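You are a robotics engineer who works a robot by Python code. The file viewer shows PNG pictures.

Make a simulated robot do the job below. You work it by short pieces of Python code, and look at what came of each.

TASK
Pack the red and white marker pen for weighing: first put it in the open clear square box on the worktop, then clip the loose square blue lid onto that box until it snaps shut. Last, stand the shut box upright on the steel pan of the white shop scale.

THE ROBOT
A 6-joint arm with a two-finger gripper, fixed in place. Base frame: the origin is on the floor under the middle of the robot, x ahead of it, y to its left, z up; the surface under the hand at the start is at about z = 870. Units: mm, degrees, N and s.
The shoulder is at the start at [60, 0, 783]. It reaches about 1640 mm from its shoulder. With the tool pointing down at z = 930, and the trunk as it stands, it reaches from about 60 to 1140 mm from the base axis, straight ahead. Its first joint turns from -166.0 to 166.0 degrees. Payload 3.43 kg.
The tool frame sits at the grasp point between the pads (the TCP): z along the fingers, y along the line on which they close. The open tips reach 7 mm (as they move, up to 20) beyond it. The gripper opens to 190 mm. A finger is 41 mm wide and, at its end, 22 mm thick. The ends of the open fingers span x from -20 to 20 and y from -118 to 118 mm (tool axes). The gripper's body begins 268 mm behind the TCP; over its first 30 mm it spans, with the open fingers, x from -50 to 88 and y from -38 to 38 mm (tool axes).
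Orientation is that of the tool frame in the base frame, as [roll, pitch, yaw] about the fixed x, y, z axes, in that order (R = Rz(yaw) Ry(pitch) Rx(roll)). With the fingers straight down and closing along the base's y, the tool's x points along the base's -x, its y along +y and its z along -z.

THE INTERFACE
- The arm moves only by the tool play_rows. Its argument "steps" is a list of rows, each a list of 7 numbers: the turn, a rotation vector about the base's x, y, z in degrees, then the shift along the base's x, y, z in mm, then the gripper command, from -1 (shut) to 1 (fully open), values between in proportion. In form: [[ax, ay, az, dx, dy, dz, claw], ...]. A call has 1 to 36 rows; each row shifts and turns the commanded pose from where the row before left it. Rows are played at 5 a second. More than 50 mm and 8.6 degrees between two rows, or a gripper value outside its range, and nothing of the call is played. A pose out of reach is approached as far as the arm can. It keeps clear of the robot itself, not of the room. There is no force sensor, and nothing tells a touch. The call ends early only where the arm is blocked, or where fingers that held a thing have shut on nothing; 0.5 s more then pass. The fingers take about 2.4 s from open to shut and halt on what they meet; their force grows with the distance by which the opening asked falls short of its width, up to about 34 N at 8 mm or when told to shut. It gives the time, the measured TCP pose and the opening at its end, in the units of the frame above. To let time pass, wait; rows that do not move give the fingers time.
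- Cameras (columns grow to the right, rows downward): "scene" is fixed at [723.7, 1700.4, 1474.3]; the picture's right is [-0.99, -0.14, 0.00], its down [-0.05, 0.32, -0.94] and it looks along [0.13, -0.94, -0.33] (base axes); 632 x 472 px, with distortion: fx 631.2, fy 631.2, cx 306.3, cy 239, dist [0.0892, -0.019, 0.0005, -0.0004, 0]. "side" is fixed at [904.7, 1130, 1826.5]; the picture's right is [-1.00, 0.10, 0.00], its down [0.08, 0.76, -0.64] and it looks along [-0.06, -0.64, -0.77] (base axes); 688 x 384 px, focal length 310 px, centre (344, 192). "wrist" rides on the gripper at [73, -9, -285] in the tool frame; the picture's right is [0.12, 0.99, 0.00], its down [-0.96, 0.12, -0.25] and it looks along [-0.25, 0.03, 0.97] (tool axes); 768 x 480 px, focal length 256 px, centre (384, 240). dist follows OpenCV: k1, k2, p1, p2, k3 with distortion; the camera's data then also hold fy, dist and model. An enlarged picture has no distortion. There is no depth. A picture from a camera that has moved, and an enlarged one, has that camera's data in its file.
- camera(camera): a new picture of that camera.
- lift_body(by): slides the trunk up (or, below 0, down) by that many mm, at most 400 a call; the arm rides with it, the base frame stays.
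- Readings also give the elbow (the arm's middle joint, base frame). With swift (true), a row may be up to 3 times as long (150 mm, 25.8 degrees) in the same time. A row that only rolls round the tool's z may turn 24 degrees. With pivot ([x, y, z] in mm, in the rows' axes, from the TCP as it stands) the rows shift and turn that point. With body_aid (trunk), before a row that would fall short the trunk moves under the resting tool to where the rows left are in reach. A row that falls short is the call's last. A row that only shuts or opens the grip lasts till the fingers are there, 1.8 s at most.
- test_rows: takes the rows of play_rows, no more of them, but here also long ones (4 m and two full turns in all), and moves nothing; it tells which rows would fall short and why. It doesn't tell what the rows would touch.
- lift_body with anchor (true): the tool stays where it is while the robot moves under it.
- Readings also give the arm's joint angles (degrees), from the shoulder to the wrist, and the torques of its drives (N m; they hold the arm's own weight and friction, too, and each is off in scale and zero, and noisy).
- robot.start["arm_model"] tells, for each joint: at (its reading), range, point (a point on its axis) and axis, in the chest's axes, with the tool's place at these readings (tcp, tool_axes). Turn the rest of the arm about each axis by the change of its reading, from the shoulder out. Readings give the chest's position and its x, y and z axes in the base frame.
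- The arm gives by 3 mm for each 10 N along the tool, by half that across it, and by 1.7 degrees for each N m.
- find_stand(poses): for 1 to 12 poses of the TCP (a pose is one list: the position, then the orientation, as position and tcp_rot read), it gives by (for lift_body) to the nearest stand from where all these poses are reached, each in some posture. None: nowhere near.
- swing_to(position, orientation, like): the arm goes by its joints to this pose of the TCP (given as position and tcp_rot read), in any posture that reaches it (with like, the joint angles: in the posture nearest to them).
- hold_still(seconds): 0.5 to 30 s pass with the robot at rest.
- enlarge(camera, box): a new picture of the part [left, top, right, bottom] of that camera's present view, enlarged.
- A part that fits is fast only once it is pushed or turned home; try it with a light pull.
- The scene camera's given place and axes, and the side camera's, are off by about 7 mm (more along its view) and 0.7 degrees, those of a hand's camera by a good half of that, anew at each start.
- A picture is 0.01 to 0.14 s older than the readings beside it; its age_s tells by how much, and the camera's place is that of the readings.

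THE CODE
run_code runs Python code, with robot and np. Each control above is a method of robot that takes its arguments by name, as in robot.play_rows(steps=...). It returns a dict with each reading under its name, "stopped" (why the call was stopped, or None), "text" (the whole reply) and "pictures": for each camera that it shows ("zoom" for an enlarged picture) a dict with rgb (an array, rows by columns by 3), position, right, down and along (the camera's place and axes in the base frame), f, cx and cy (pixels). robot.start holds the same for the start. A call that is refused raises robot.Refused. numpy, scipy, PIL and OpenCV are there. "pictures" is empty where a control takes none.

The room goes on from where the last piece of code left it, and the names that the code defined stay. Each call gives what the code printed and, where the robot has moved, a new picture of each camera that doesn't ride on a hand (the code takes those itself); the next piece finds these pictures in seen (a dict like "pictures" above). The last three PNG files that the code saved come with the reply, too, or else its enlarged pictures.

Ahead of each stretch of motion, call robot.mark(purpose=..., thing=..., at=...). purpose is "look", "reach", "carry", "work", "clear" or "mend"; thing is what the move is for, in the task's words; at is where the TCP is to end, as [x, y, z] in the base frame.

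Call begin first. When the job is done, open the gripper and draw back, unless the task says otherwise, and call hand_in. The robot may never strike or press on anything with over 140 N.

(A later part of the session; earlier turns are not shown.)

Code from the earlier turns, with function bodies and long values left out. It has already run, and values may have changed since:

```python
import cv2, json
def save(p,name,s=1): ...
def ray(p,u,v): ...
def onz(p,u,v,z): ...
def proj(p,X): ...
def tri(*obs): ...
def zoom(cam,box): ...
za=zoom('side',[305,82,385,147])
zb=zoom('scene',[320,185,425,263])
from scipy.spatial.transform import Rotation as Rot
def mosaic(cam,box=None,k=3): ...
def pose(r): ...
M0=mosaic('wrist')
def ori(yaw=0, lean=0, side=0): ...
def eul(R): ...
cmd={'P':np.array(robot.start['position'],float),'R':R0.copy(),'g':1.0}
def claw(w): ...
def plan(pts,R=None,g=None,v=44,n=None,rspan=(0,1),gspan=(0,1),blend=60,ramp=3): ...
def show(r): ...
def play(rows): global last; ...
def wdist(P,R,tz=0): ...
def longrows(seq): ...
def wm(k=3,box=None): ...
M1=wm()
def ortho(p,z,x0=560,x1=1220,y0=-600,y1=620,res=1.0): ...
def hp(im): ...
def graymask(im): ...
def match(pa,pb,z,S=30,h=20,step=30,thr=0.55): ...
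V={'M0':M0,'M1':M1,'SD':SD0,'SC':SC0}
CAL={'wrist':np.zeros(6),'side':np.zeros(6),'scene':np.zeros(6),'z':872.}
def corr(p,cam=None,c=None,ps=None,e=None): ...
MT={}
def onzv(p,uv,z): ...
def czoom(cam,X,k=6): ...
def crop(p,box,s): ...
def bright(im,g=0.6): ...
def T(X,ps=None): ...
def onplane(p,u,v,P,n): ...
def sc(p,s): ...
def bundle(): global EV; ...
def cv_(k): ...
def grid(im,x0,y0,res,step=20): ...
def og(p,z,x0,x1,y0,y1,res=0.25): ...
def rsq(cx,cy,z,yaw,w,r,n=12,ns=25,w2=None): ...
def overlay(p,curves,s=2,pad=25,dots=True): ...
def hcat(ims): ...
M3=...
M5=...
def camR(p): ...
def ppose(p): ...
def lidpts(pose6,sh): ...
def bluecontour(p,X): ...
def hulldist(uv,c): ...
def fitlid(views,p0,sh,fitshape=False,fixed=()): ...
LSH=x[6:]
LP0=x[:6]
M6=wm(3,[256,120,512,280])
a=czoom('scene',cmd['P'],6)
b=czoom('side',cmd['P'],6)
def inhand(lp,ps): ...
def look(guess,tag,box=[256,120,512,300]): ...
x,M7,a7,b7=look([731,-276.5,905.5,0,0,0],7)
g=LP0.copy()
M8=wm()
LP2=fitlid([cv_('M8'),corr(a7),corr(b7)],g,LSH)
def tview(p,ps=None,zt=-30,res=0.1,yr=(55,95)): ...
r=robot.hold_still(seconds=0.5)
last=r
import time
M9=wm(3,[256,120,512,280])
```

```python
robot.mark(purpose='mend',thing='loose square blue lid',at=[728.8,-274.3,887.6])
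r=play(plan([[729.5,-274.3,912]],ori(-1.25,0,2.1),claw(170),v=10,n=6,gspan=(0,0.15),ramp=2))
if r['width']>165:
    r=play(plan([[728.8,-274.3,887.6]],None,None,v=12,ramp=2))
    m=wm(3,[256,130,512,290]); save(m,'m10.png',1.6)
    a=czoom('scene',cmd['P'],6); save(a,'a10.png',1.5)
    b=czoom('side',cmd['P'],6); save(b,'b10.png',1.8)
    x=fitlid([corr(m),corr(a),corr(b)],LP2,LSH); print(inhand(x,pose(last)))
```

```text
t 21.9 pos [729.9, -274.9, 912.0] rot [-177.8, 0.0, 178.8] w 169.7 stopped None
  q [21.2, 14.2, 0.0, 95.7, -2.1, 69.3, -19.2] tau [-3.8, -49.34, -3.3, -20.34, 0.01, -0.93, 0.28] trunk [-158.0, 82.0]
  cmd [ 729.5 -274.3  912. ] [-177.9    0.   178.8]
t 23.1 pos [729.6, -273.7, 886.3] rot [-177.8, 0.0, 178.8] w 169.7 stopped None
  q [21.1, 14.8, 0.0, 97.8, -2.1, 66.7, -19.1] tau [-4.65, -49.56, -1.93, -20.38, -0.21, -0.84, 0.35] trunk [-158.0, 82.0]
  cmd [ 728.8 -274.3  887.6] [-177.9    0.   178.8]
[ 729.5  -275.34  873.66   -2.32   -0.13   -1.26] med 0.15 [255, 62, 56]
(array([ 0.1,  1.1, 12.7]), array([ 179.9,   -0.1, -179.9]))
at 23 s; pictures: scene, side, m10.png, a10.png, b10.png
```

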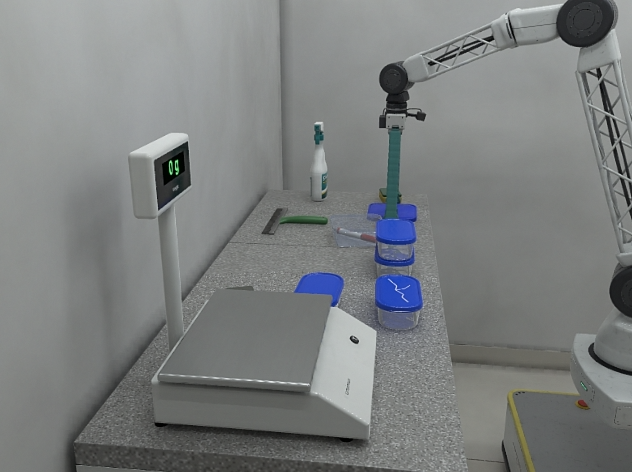

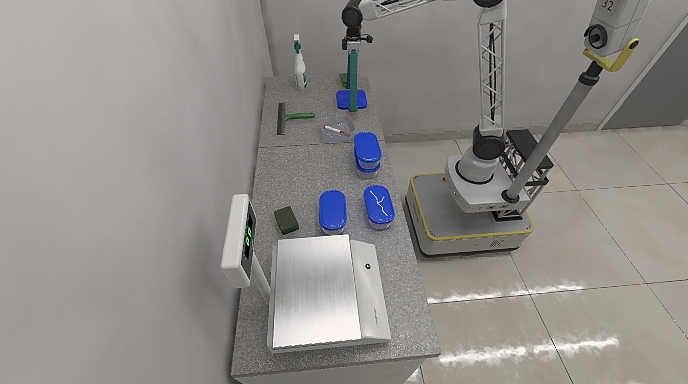

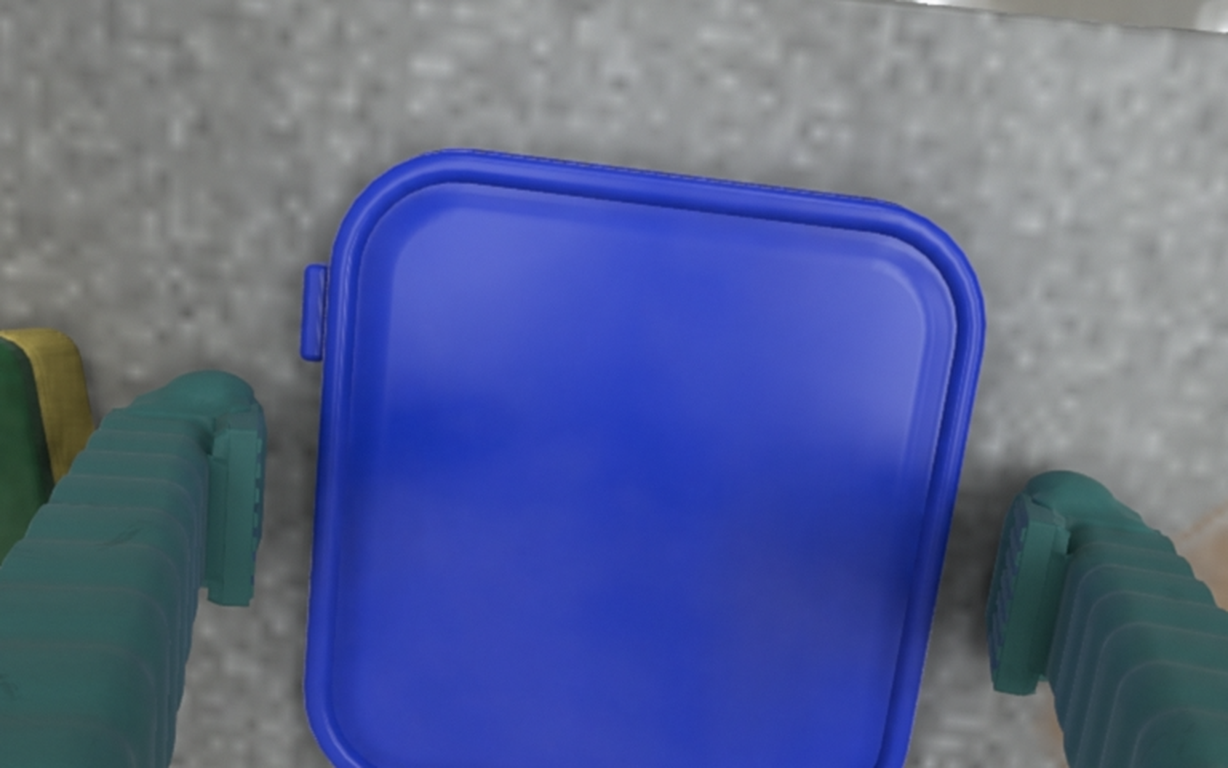

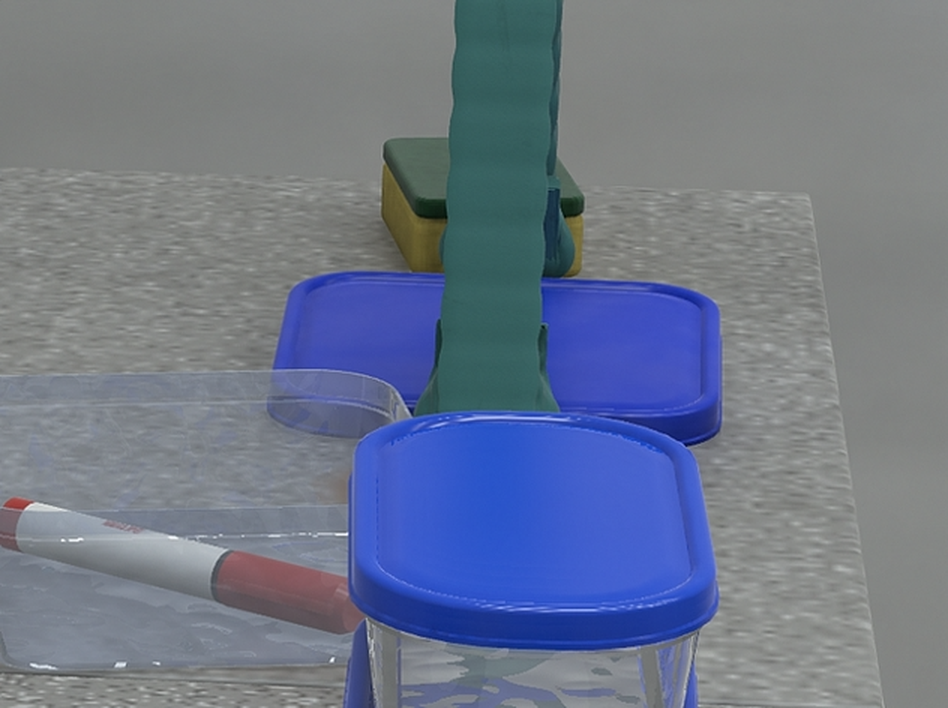

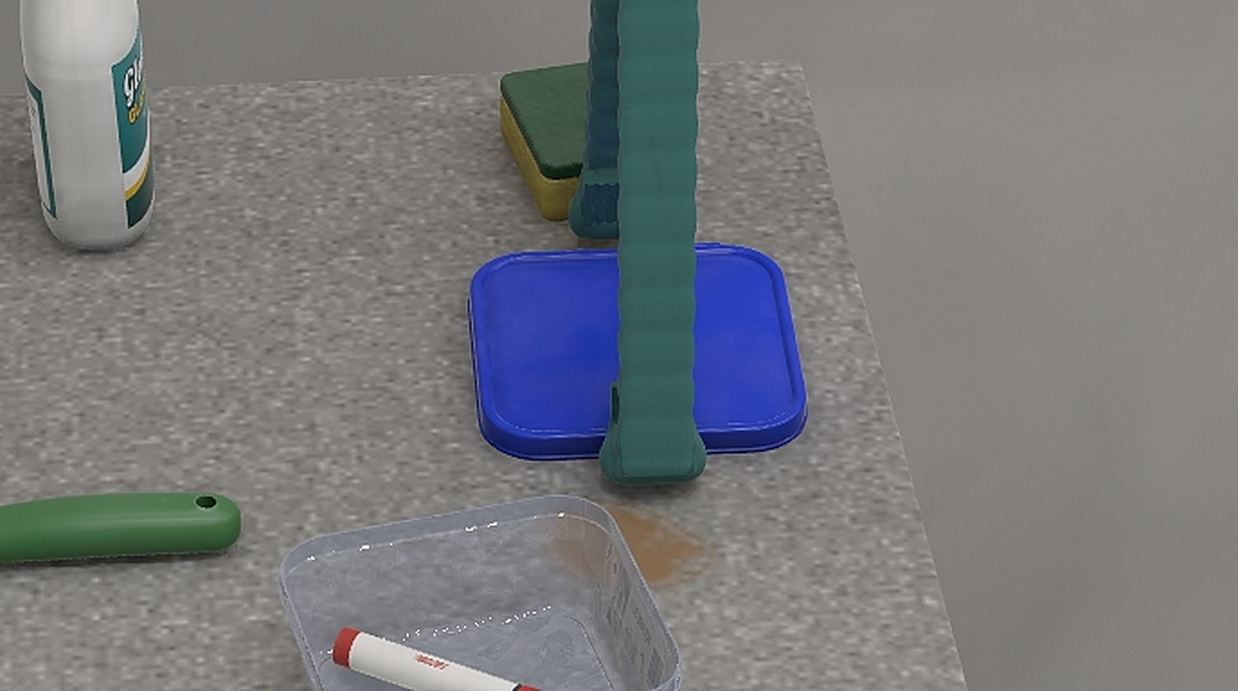

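```python
r=play([[0,0,0,0,0,0,-1]])
r=robot.hold_still(seconds=0.5); last=r; show(r)
def look(guess,tag,box=[256,150,512,310]):
    m=wm(3,box) if box is not None else wm()
    a=czoom('scene',guess[:3],6); b=czoom('side',guess[:3],6)
    x=fitlid([corr(m),corr(a),corr(b)],guess,LSH); x=fitlid([corr(m),corr(a),corr(b)],x,LSH)
    print('in hand',inhand(x,pose(last)),'by camera',inhand(x,ppose(m)))
    save(m,f'm{tag}.png',1.6 if box is not None else 0.75); save(a,f'a{tag}.png',2); save(b,f'b{tag}.png',1.8)
    return x,m,a,b
x,M11,a11,b11=look(LP2,11)
```

```text
t 28.9 pos [730.5, -273.4, 905.5] rot [-178.0, 0.4, 178.8] w 2.1 stopped None
  q [21.2, 14.3, 0.0, 96.5, -1.9, 68.1, -19.3] tau [-4.47, -14.84, -2.87, 2.95, -0.33, -1.04, 0.37] trunk [-158.0, 82.0]
  cmd [ 728.8 -274.3  887.6] [-177.9    0.   178.8]
t 29.4 pos [730.6, -273.4, 905.0] rot [-177.7, 0.2, 178.8] w 0.3 stopped None
  q [21.1, 14.4, 0.0, 96.5, -2.2, 68.3, -19.0] tau [-3.04, -19.04, -2.5, 4.14, -0.02, -0.47, 0.3] trunk [-158.0, 82.0]
[ 727.91 -270.64  873.46   -2.07    0.06   -1.13] med 0.21 [216, 98, 118]
[ 727.91 -270.64  873.45   -2.08    0.06   -1.13] med 0.21 [216, 97, 118]
in hand (array([ 2.7, -3.9, 31.4]), array([-179.8,    0.3,  179.9])) by camera (array([ 0.8, -4.4, 30.2]), array([180. ,   0.2, 179.8]))
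at 29 s; pictures: scene, side, m11.png, a11.png, b11.png
```

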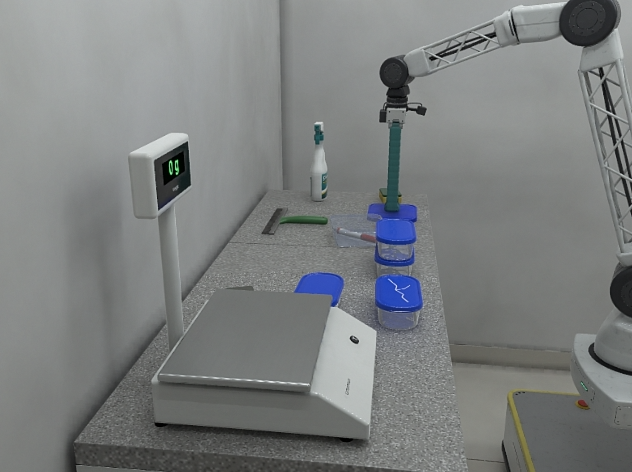

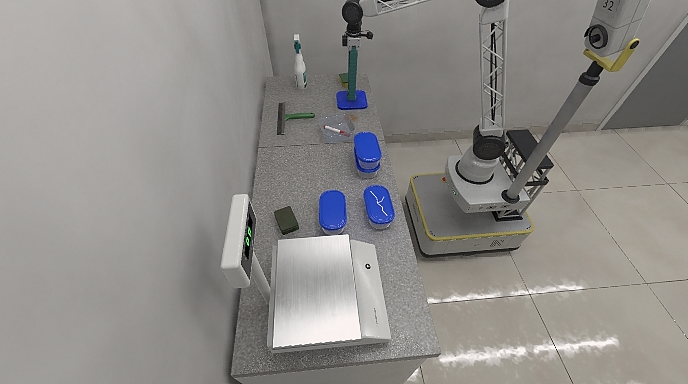

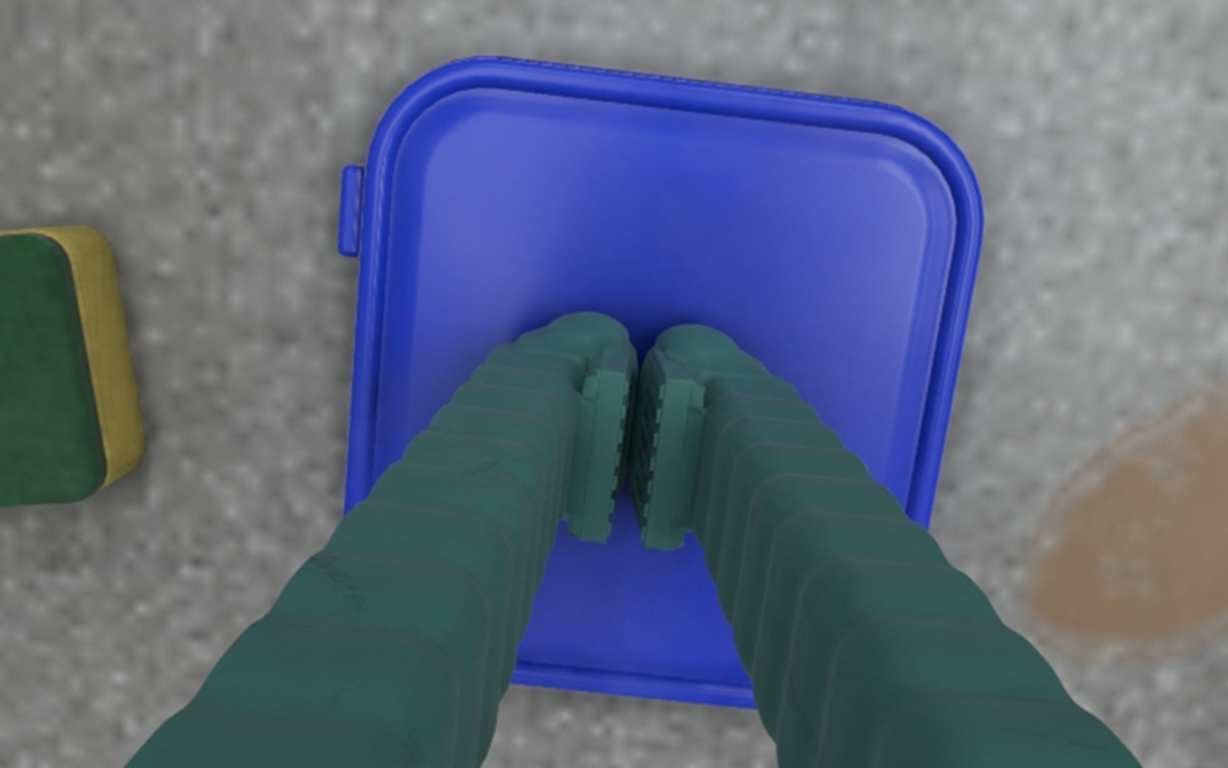

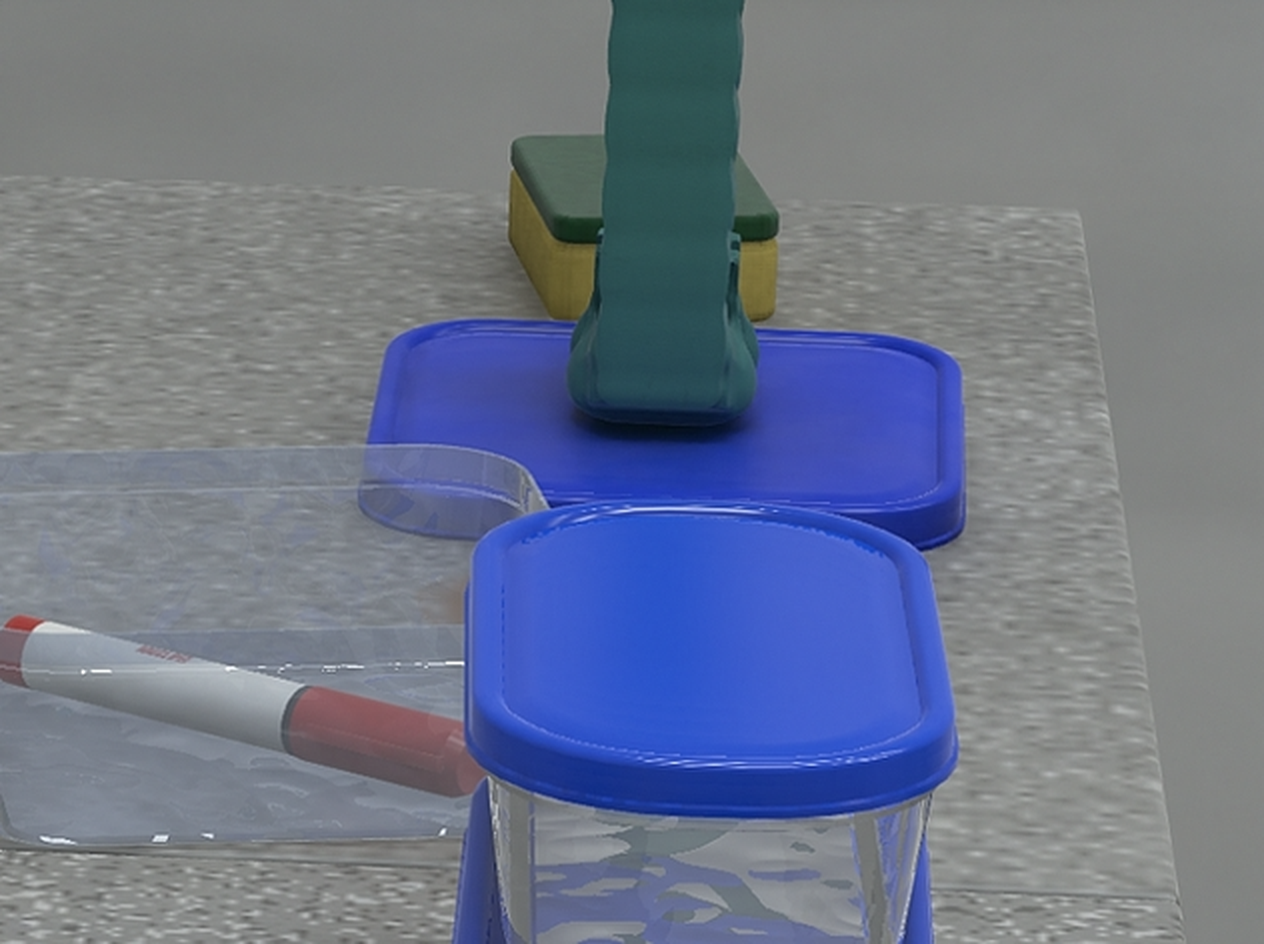

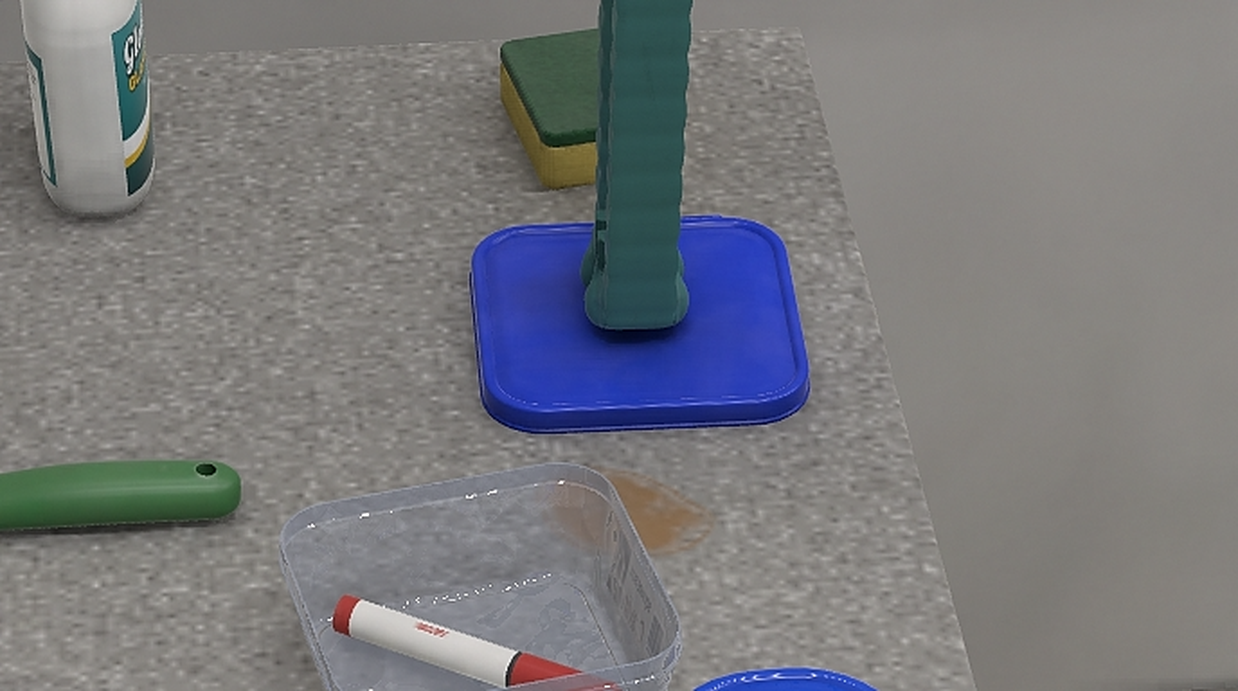

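```python
LP3=np.array([727.9,-270.6,873.7,-2.1,0,-1.15])
RL=Rot.from_euler('xyz',LP3[3:],degrees=True).as_matrix()
robot.mark(purpose='mend',thing='loose square blue lid',at=[727.9,-270.2,885])
rows=[[0,0,0,0,0,14,-1],[0,0,0,0,0,14,-1]]
sv=dict(cmd); cmd['P']=cmd['P']+[0,0,28]
rows+=plan([[727.9,-270.2,917]],RL@ori(90),claw(178),gspan=(0,0.6),ramp=2); cmd.update(sv)
t=robot.test_rows(steps=rows)['text']; print(len(rows),t)
if 'every row' in t:
    r=play(rows)
    x,M12,a12,b12=look(LP3,12)
```

```text
15 every row is in reach
t 32.8 pos [727.6, -270.0, 917.1] rot [180.0, -2.2, -91.1] w 178.1 stopped None
  q [20.8, 13.8, 0.0, 95.6, -2.2, 69.8, -108.9] tau [-3.97, -48.48, -2.99, -21.17, -0.08, -0.79, 0.3] trunk [-158.0, 82.0]
  cmd [ 727.9 -270.2  917. ] [-180.    -2.1  -91.2]
[ 727.91 -270.63  873.81   -2.14   -0.08   -0.95] med 0.14 [321, 122, 132]
[ 727.91 -270.64  873.81   -2.14   -0.07   -0.95] med 0.15 [327, 122, 132]
in hand (array([-0.3, -1. , 43.3]), array([179.9,  -0.1, -90.1])) by camera (array([-0.2, -1.9, 44.4]), array([179.9,  -0. , -90.1]))
at 33 s; pictures: scene, side, m12.png, a12.png, b12.png
```

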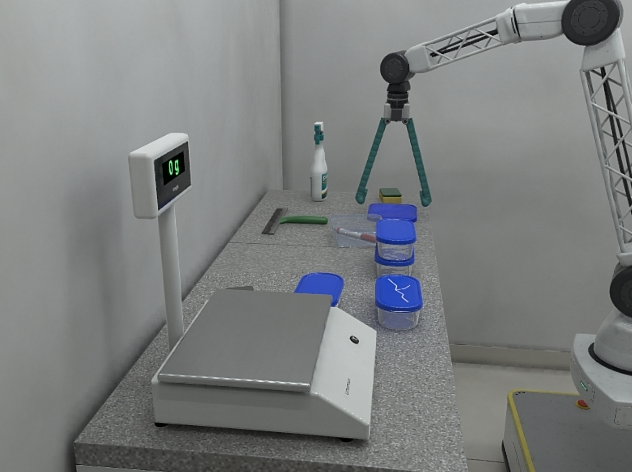

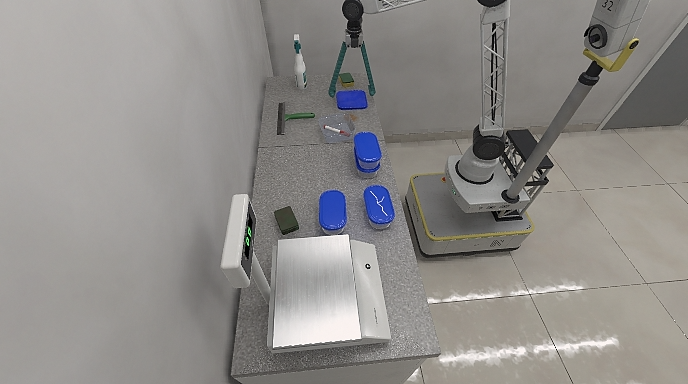

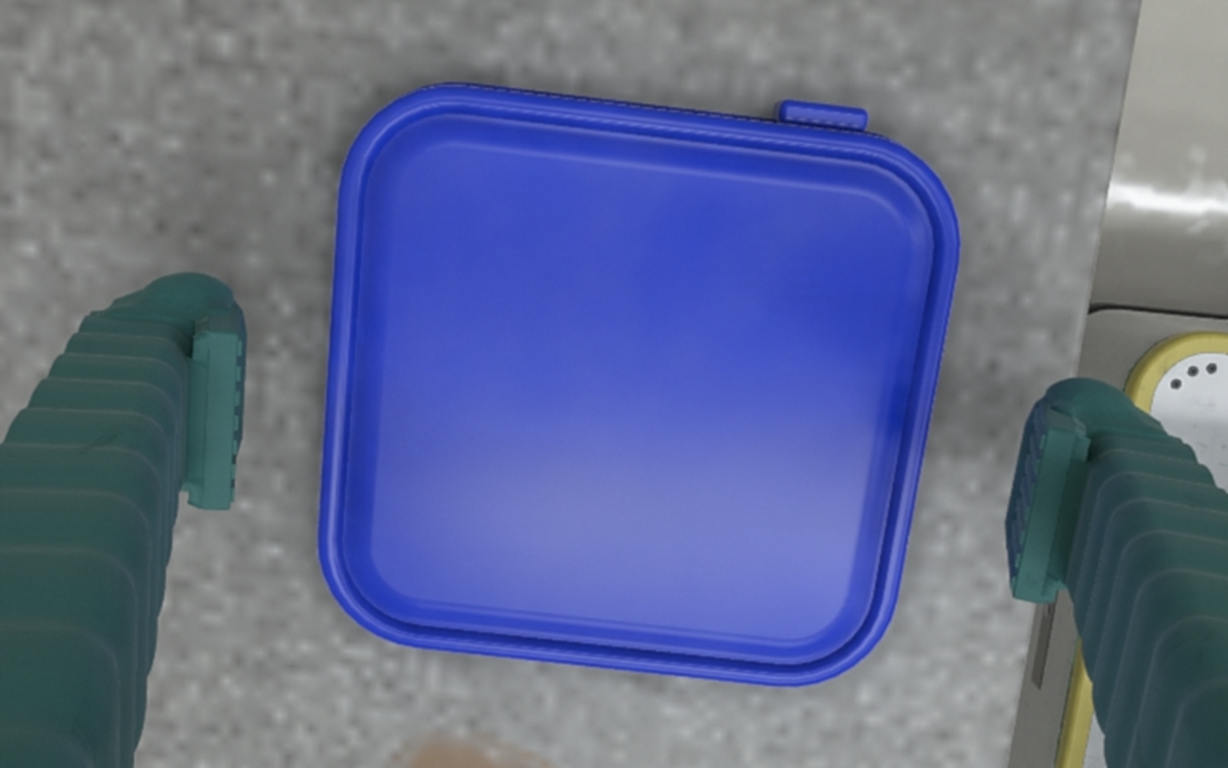

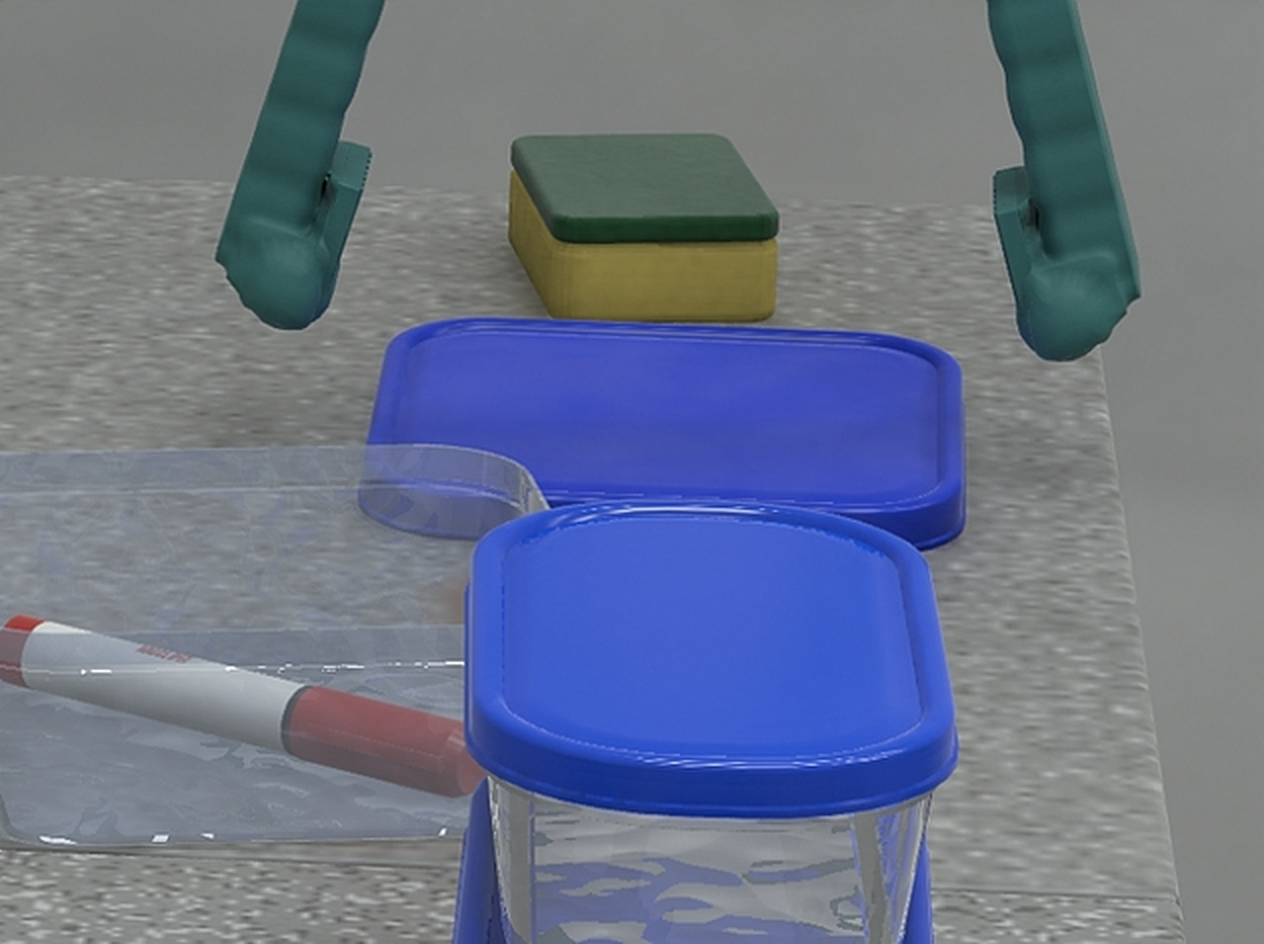

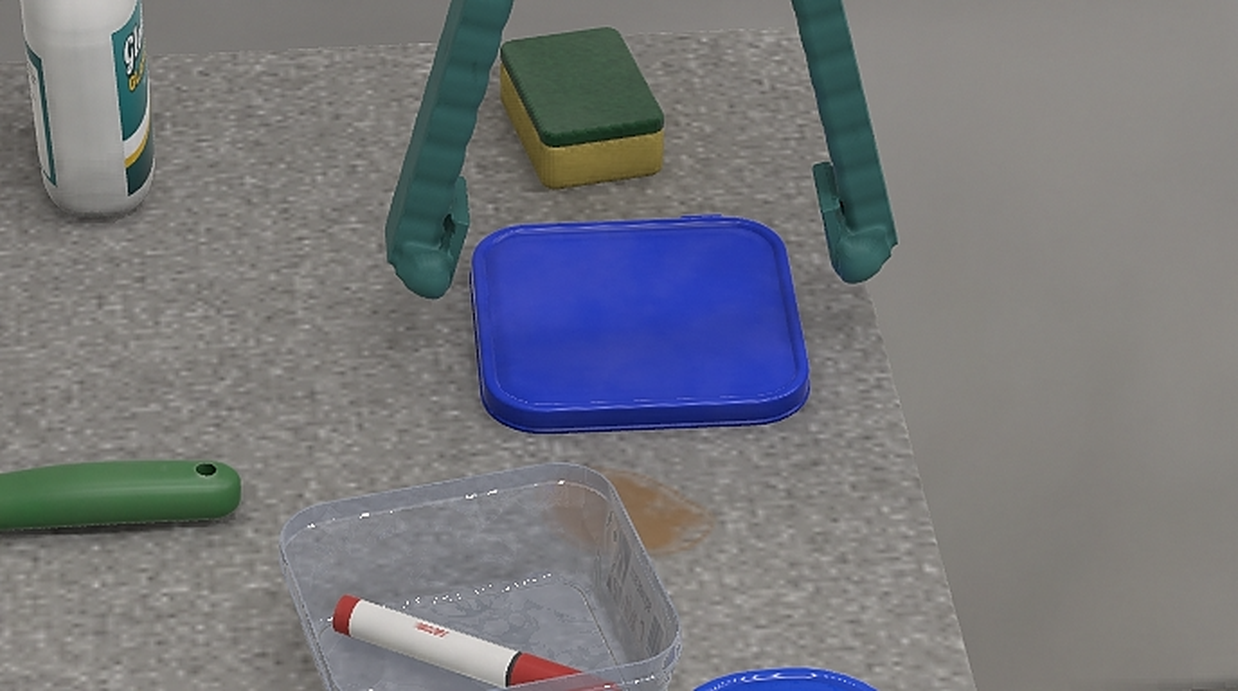

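```python
LP3=x.copy()
robot.mark(purpose='mend',thing='loose square blue lid',at=[728.2,-270.5,884.6])
r=play(plan([[728.2,-270.5,884.6]],None,None,v=14,ramp=2))
r=play([[0,0,0,0,0,0,claw(157)]])
r=robot.hold_still(seconds=0.8); last=r; show(r)
x,M13,a13,b13=look(LP3,13)
save(hcat([tview(M12,yr=(68,108)),tview(M13,yr=(60,100))]),'t13.png',1.0)
```

```text
t 34.1 pos [728.0, -270.2, 883.2] rot [180.0, -2.2, -91.2] w 178.1 stopped None
  q [20.8, 14.6, 0.0, 98.5, -2.2, 66.2, -108.7] tau [-3.84, -48.13, -2.49, -20.44, -0.01, -0.99, 0.22] trunk [-158.0, 82.0]
  cmd [ 728.2 -270.5  884.6] [-180.    -2.1  -91.2]
t 35.1 pos [728.3, -270.3, 882.8] rot [180.0, -2.2, -91.2] w 158.0 stopped None
  q [20.9, 14.6, 0.0, 98.5, -2.2, 66.2, -108.7] tau [-4.48, -49.56, -2.48, -20.31, -0.11, -0.95, 0.17] trunk [-158.0, 82.0]
  cmd [ 728.2 -270.5  884.6] [-180.    -2.1  -91.2]
t 35.9 pos [728.3, -270.3, 882.8] rot [180.0, -2.2, -91.2] w 158.0 stopped None
  q [20.9, 14.6, 0.0, 98.5, -2.2, 66.2, -108.7] tau [-3.61, -48.99, -2.77, -20.29, -0.1, -0.95, 0.24] trunk [-158.0, 82.0]
[ 727.63 -270.51  873.87   -2.08   -0.01   -1.14] med 0.15 [344, 96, 101]
[ 727.63 -270.5   873.87   -2.08   -0.01   -1.14] med 0.14 [337, 95, 101]
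in hand (array([ 0.7, -0.1,  8.9]), array([180. ,  -0.1, -90.1])) by camera (array([ 0.3, -1.1, 10.3]), array([179.9,  -0. , -90.2]))
at 36 s; pictures: scene, side, a13.png, b13.png, t13.png
```

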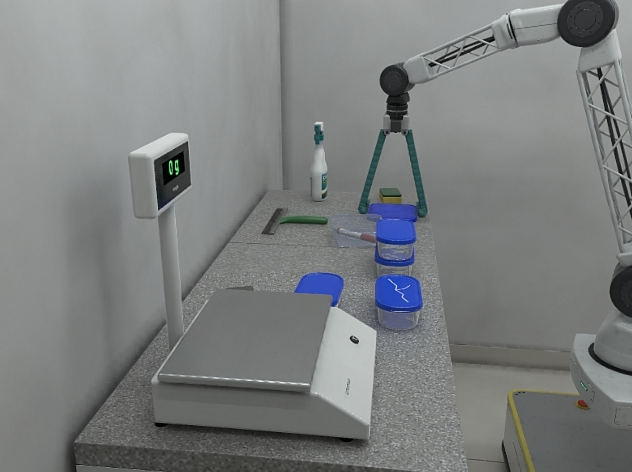

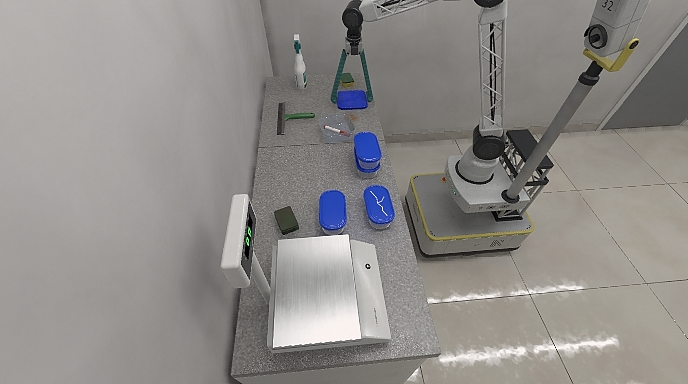

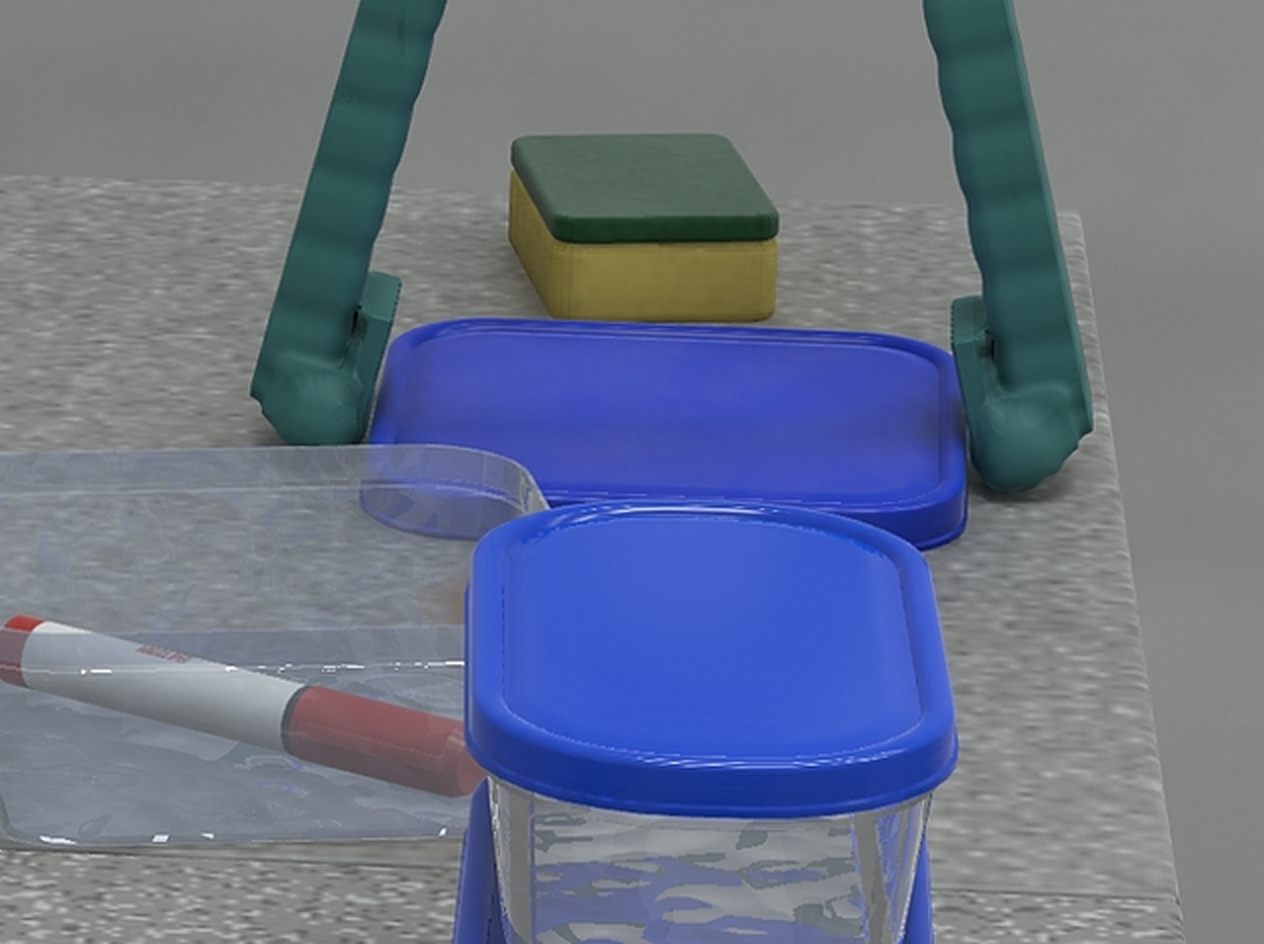

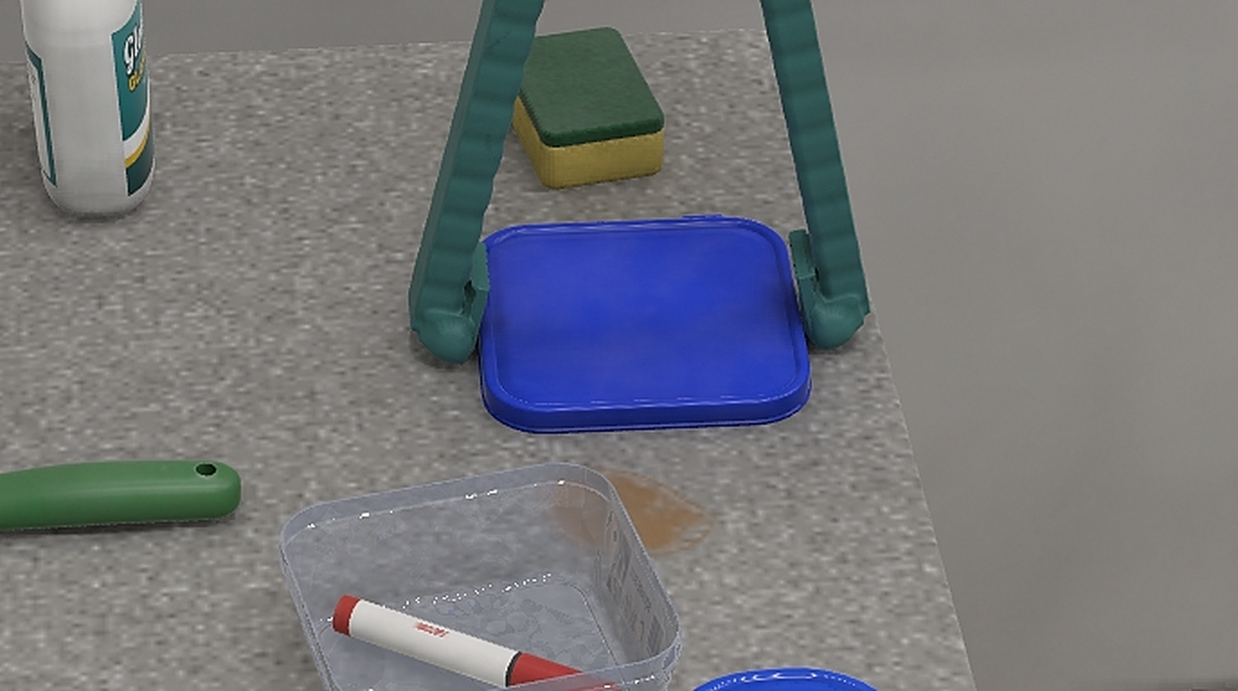

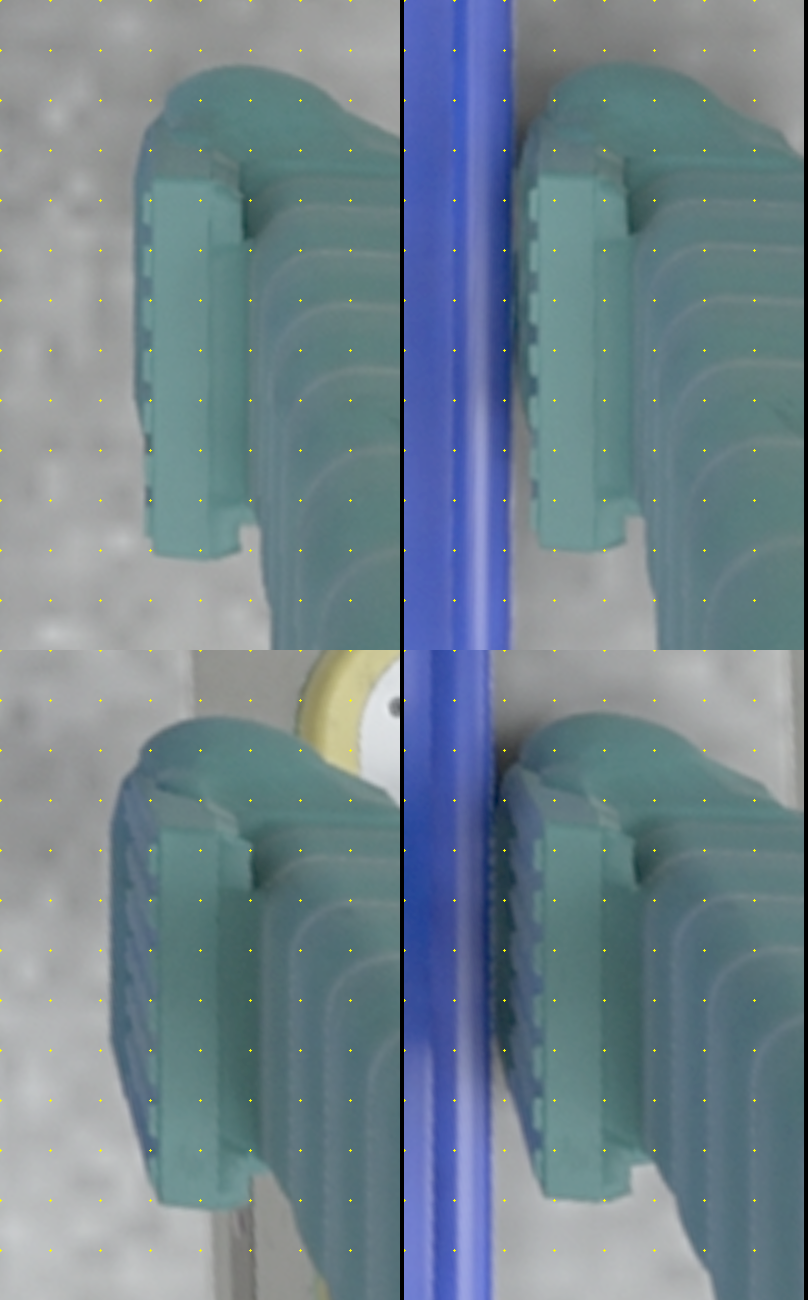

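```python
def wz():
    z=zoom('wrist',[256,160,512,320]); z['cam']='wrist'; z['pose']=ppose(z); return z
def rel(m,guess_t=np.array([0.3,-1.1,10.3]),yaw=90):
    P,R=ppose(m); m=dict(m); m['pose']=(P,R)
    RLg=R@ori(yaw).T; g=np.r_[P-RLg@guess_t,eul(RLg)]
    x=fitlid([corr(m)],g,LSH); x=fitlid([corr(m)],x,LSH)
    t,e=inhand(x,(P,R)); print('   in hand',np.round(t,2).tolist(),e); return x,t
w_a=wz()
robot.mark(purpose='carry',thing='loose square blue lid',at=[825.2,-19.3,926])
r=play([[0,0,0,0,0,3,cmd['g']],[0,0,0,0,0,4,cmd['g']]])
w_b=wz()
r=robot.hold_still(seconds=0.8); last=r; show(r)
w_c=wz(); a=czoom('scene',cmd['P'],6)
for m in (w_a,w_b,w_c): rel(m)
save(a,'a14.png',2); save(w_c,'m14.png',1.5)
```

```text
t 36.8 pos [726.9, -269.6, 891.1] rot [180.0, -2.2, -91.2] w 158.0 stopped None
  q [20.9, 14.4, 0.0, 97.9, -2.2, 67.0, -108.8] tau [-4.42, -49.16, -2.1, -20.8, -0.09, -0.83, 0.27] trunk [-158.0, 82.0]
  cmd [ 728.2 -270.5  891.6] [-180.    -2.1  -91.2]
t 37.6 pos [726.9, -269.6, 891.0] rot [180.0, -2.2, -91.2] w 158.0 stopped None
  q [20.9, 14.4, 0.0, 97.9, -2.2, 67.0, -108.8] tau [-3.93, -48.75, -2.84, -20.61, -0.14, -0.94, 0.22] trunk [-158.0, 82.0]
[ 727.69 -270.51  874.13   -2.19   -0.01   -1.19] med 0.1 [331]
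[ 727.69 -270.51  874.13   -2.19   -0.     -1.18] med 0.1 [337]
   in hand [0.24, -1.06, 10.0] [179.9   0.1 -90.1]
[ 726.34 -269.9   881.68   -2.26    0.08   -1.11] med 0.1 [332]
[ 726.34 -269.91  881.68   -2.26    0.09   -1.11] med 0.1 [338]
   in hand [0.22, -1.04, 10.0] [179.9   0.1 -90.1]
[ 726.29 -269.93  881.45   -2.19    0.04   -1.09] med 0.1 [330]
[ 726.29 -269.93  881.45   -2.18    0.05   -1.08] med 0.1 [340]
   in hand [0.24, -1.01, 10.04] [179.9   0.  -90.2]
at 38 s; pictures: scene, side, a14.png, m14.png
```

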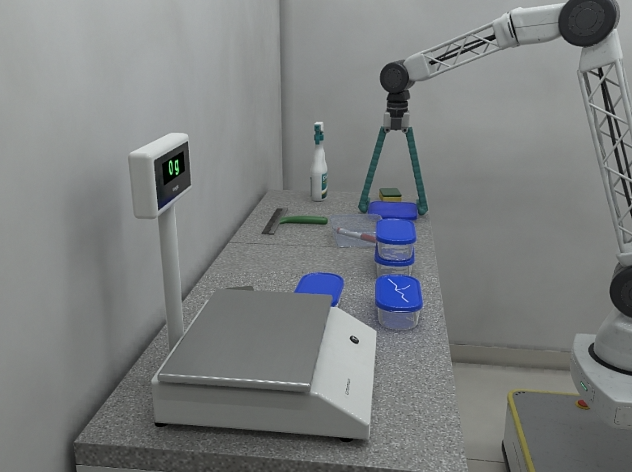

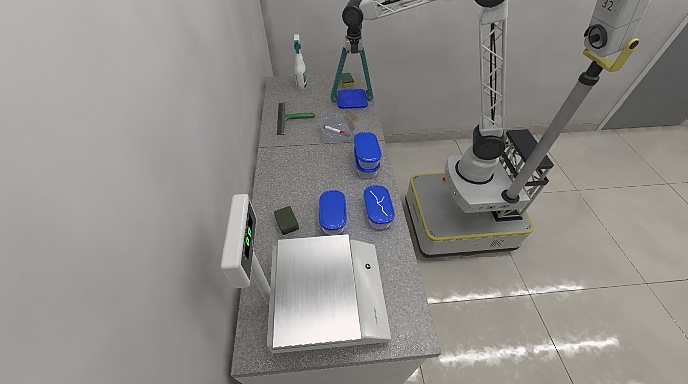

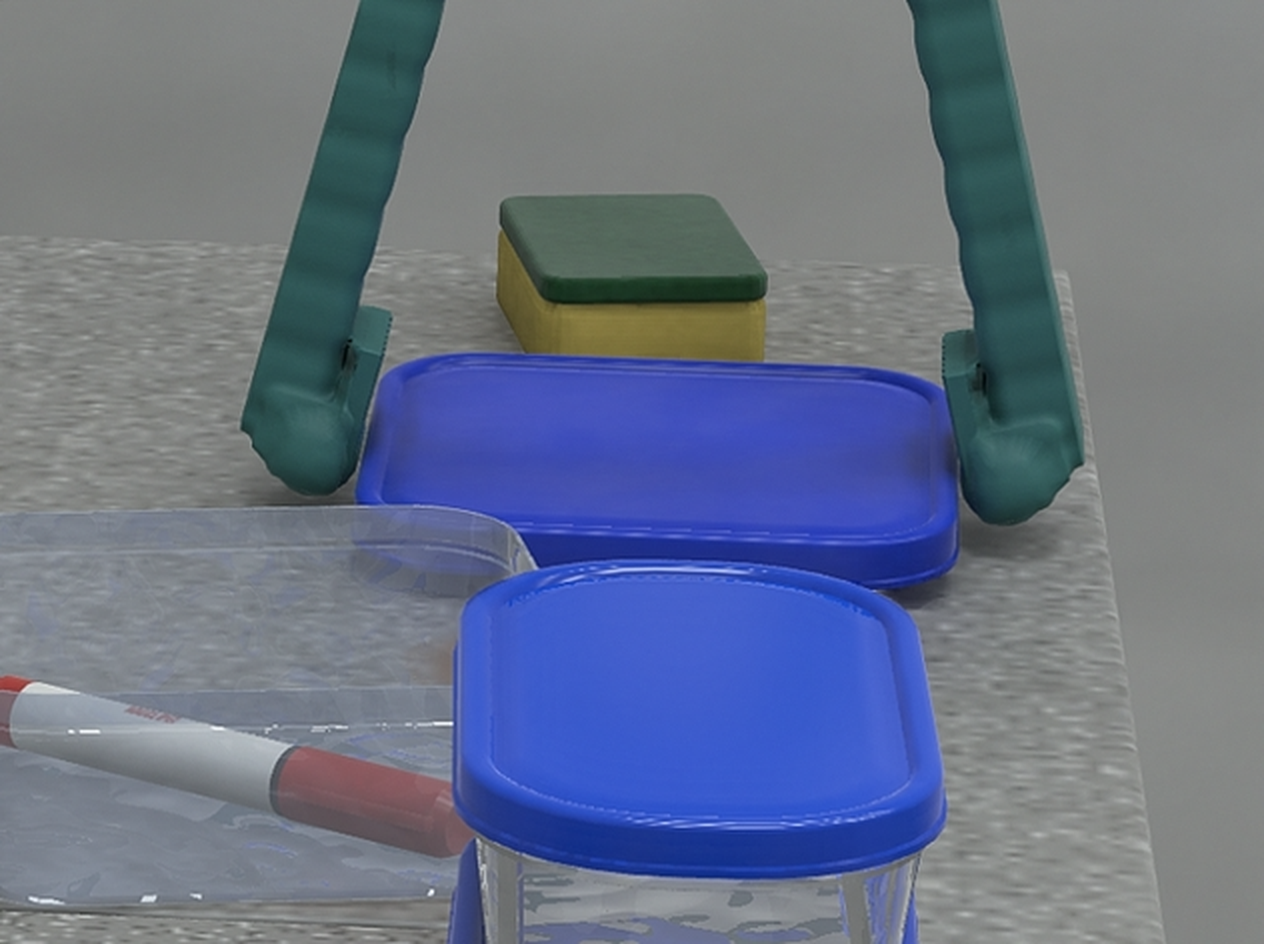

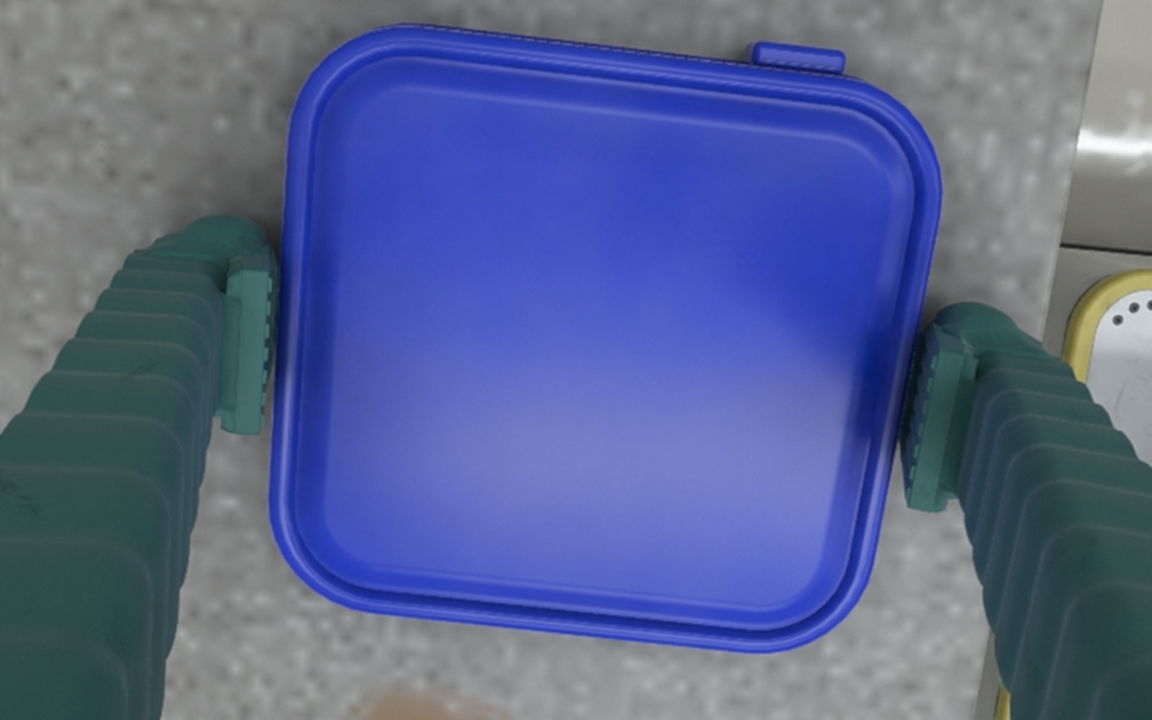

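```python
def ortho_f(p,c,yaw,z,h=90,res=0.2):
    g=np.arange(-h,h,res); Y,X=np.meshgrid(g,g); Rz=Rot.from_euler('z',yaw,degrees=True).as_matrix()
    pts=np.stack([X.ravel(),Y.ravel(),np.zeros(X.size)],1)@Rz.T+[c[0],c[1],z]
    uv=proj(p,pts).reshape(X.shape+(2,)).astype(np.float32)-.5
    im=cv2.remap(p['rgb'],uv[...,0],uv[...,1],cv2.INTER_CUBIC)
    for q in rsq(0,0,0,0,150,26,6,10,143.5): cv2.circle(im,(int(round((q[1]+h)/res)),int(round((q[0]+h)/res))),1,(255,0,0),-1)
    return im
BOX=np.array([825.3,-19.2]); BY=10.8
save(hcat([ortho_f(cv_('M4'),BOX,BY,925.3),ortho_f(cv_('M1'),BOX,BY,925.3)]),'o15.png')
RB=Rot.from_euler('z',BY,degrees=True).as_matrix()
tgt=np.r_[BOX,931.5]+RB@[0.24,-1.0,10.0]
rows=plan([[729,-264,975],[tgt[0],tgt[1],975],tgt],ori(90+BY+0.1),None,v=32,rspan=(0.1,0.85),blend=50,ramp=4)
t=robot.test_rows(steps=rows)['text']; print(len(rows),t)
if 'every row' in t:
    robot.mark(purpose='carry',thing='loose square blue lid',at=[float(tgt[0]),float(tgt[1]),926])
    r=play(rows)
    M15=wm(); a15=czoom('scene',cmd['P'],6); b15=czoom('side',cmd['P'],6)
    rel(M15)
    save(a15,'a15.png',2); save(b15,'b15.png',1.8)
```

```text
15 every row is in reach
t 41.1 pos [826.6, -20.3, 942.0] rot [179.9, -0.2, -79.5] w 158.0 stopped None
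  q [1.5, 17.6, 0.0, 87.4, -0.1, 75.1, -102.0] tau [-3.22, -53.35, -2.99, -21.59, 0.09, -0.95, 0.2] trunk [-158.0, 82.0]
  cmd [825.7 -20.1 941.5] [-180.     0.   -79.1]
[823.89 -20.05 931.76   0.15   0.34  10.67] med 0.1 [331]
[823.89 -20.06 931.76   0.15   0.34  10.67] med 0.11 [337]
   in hand [0.14, -0.96, 10.26] [-179.9   -0.2  -90.2]
at 41 s; pictures: scene, side, o15.png, a15.png, b15.png
```

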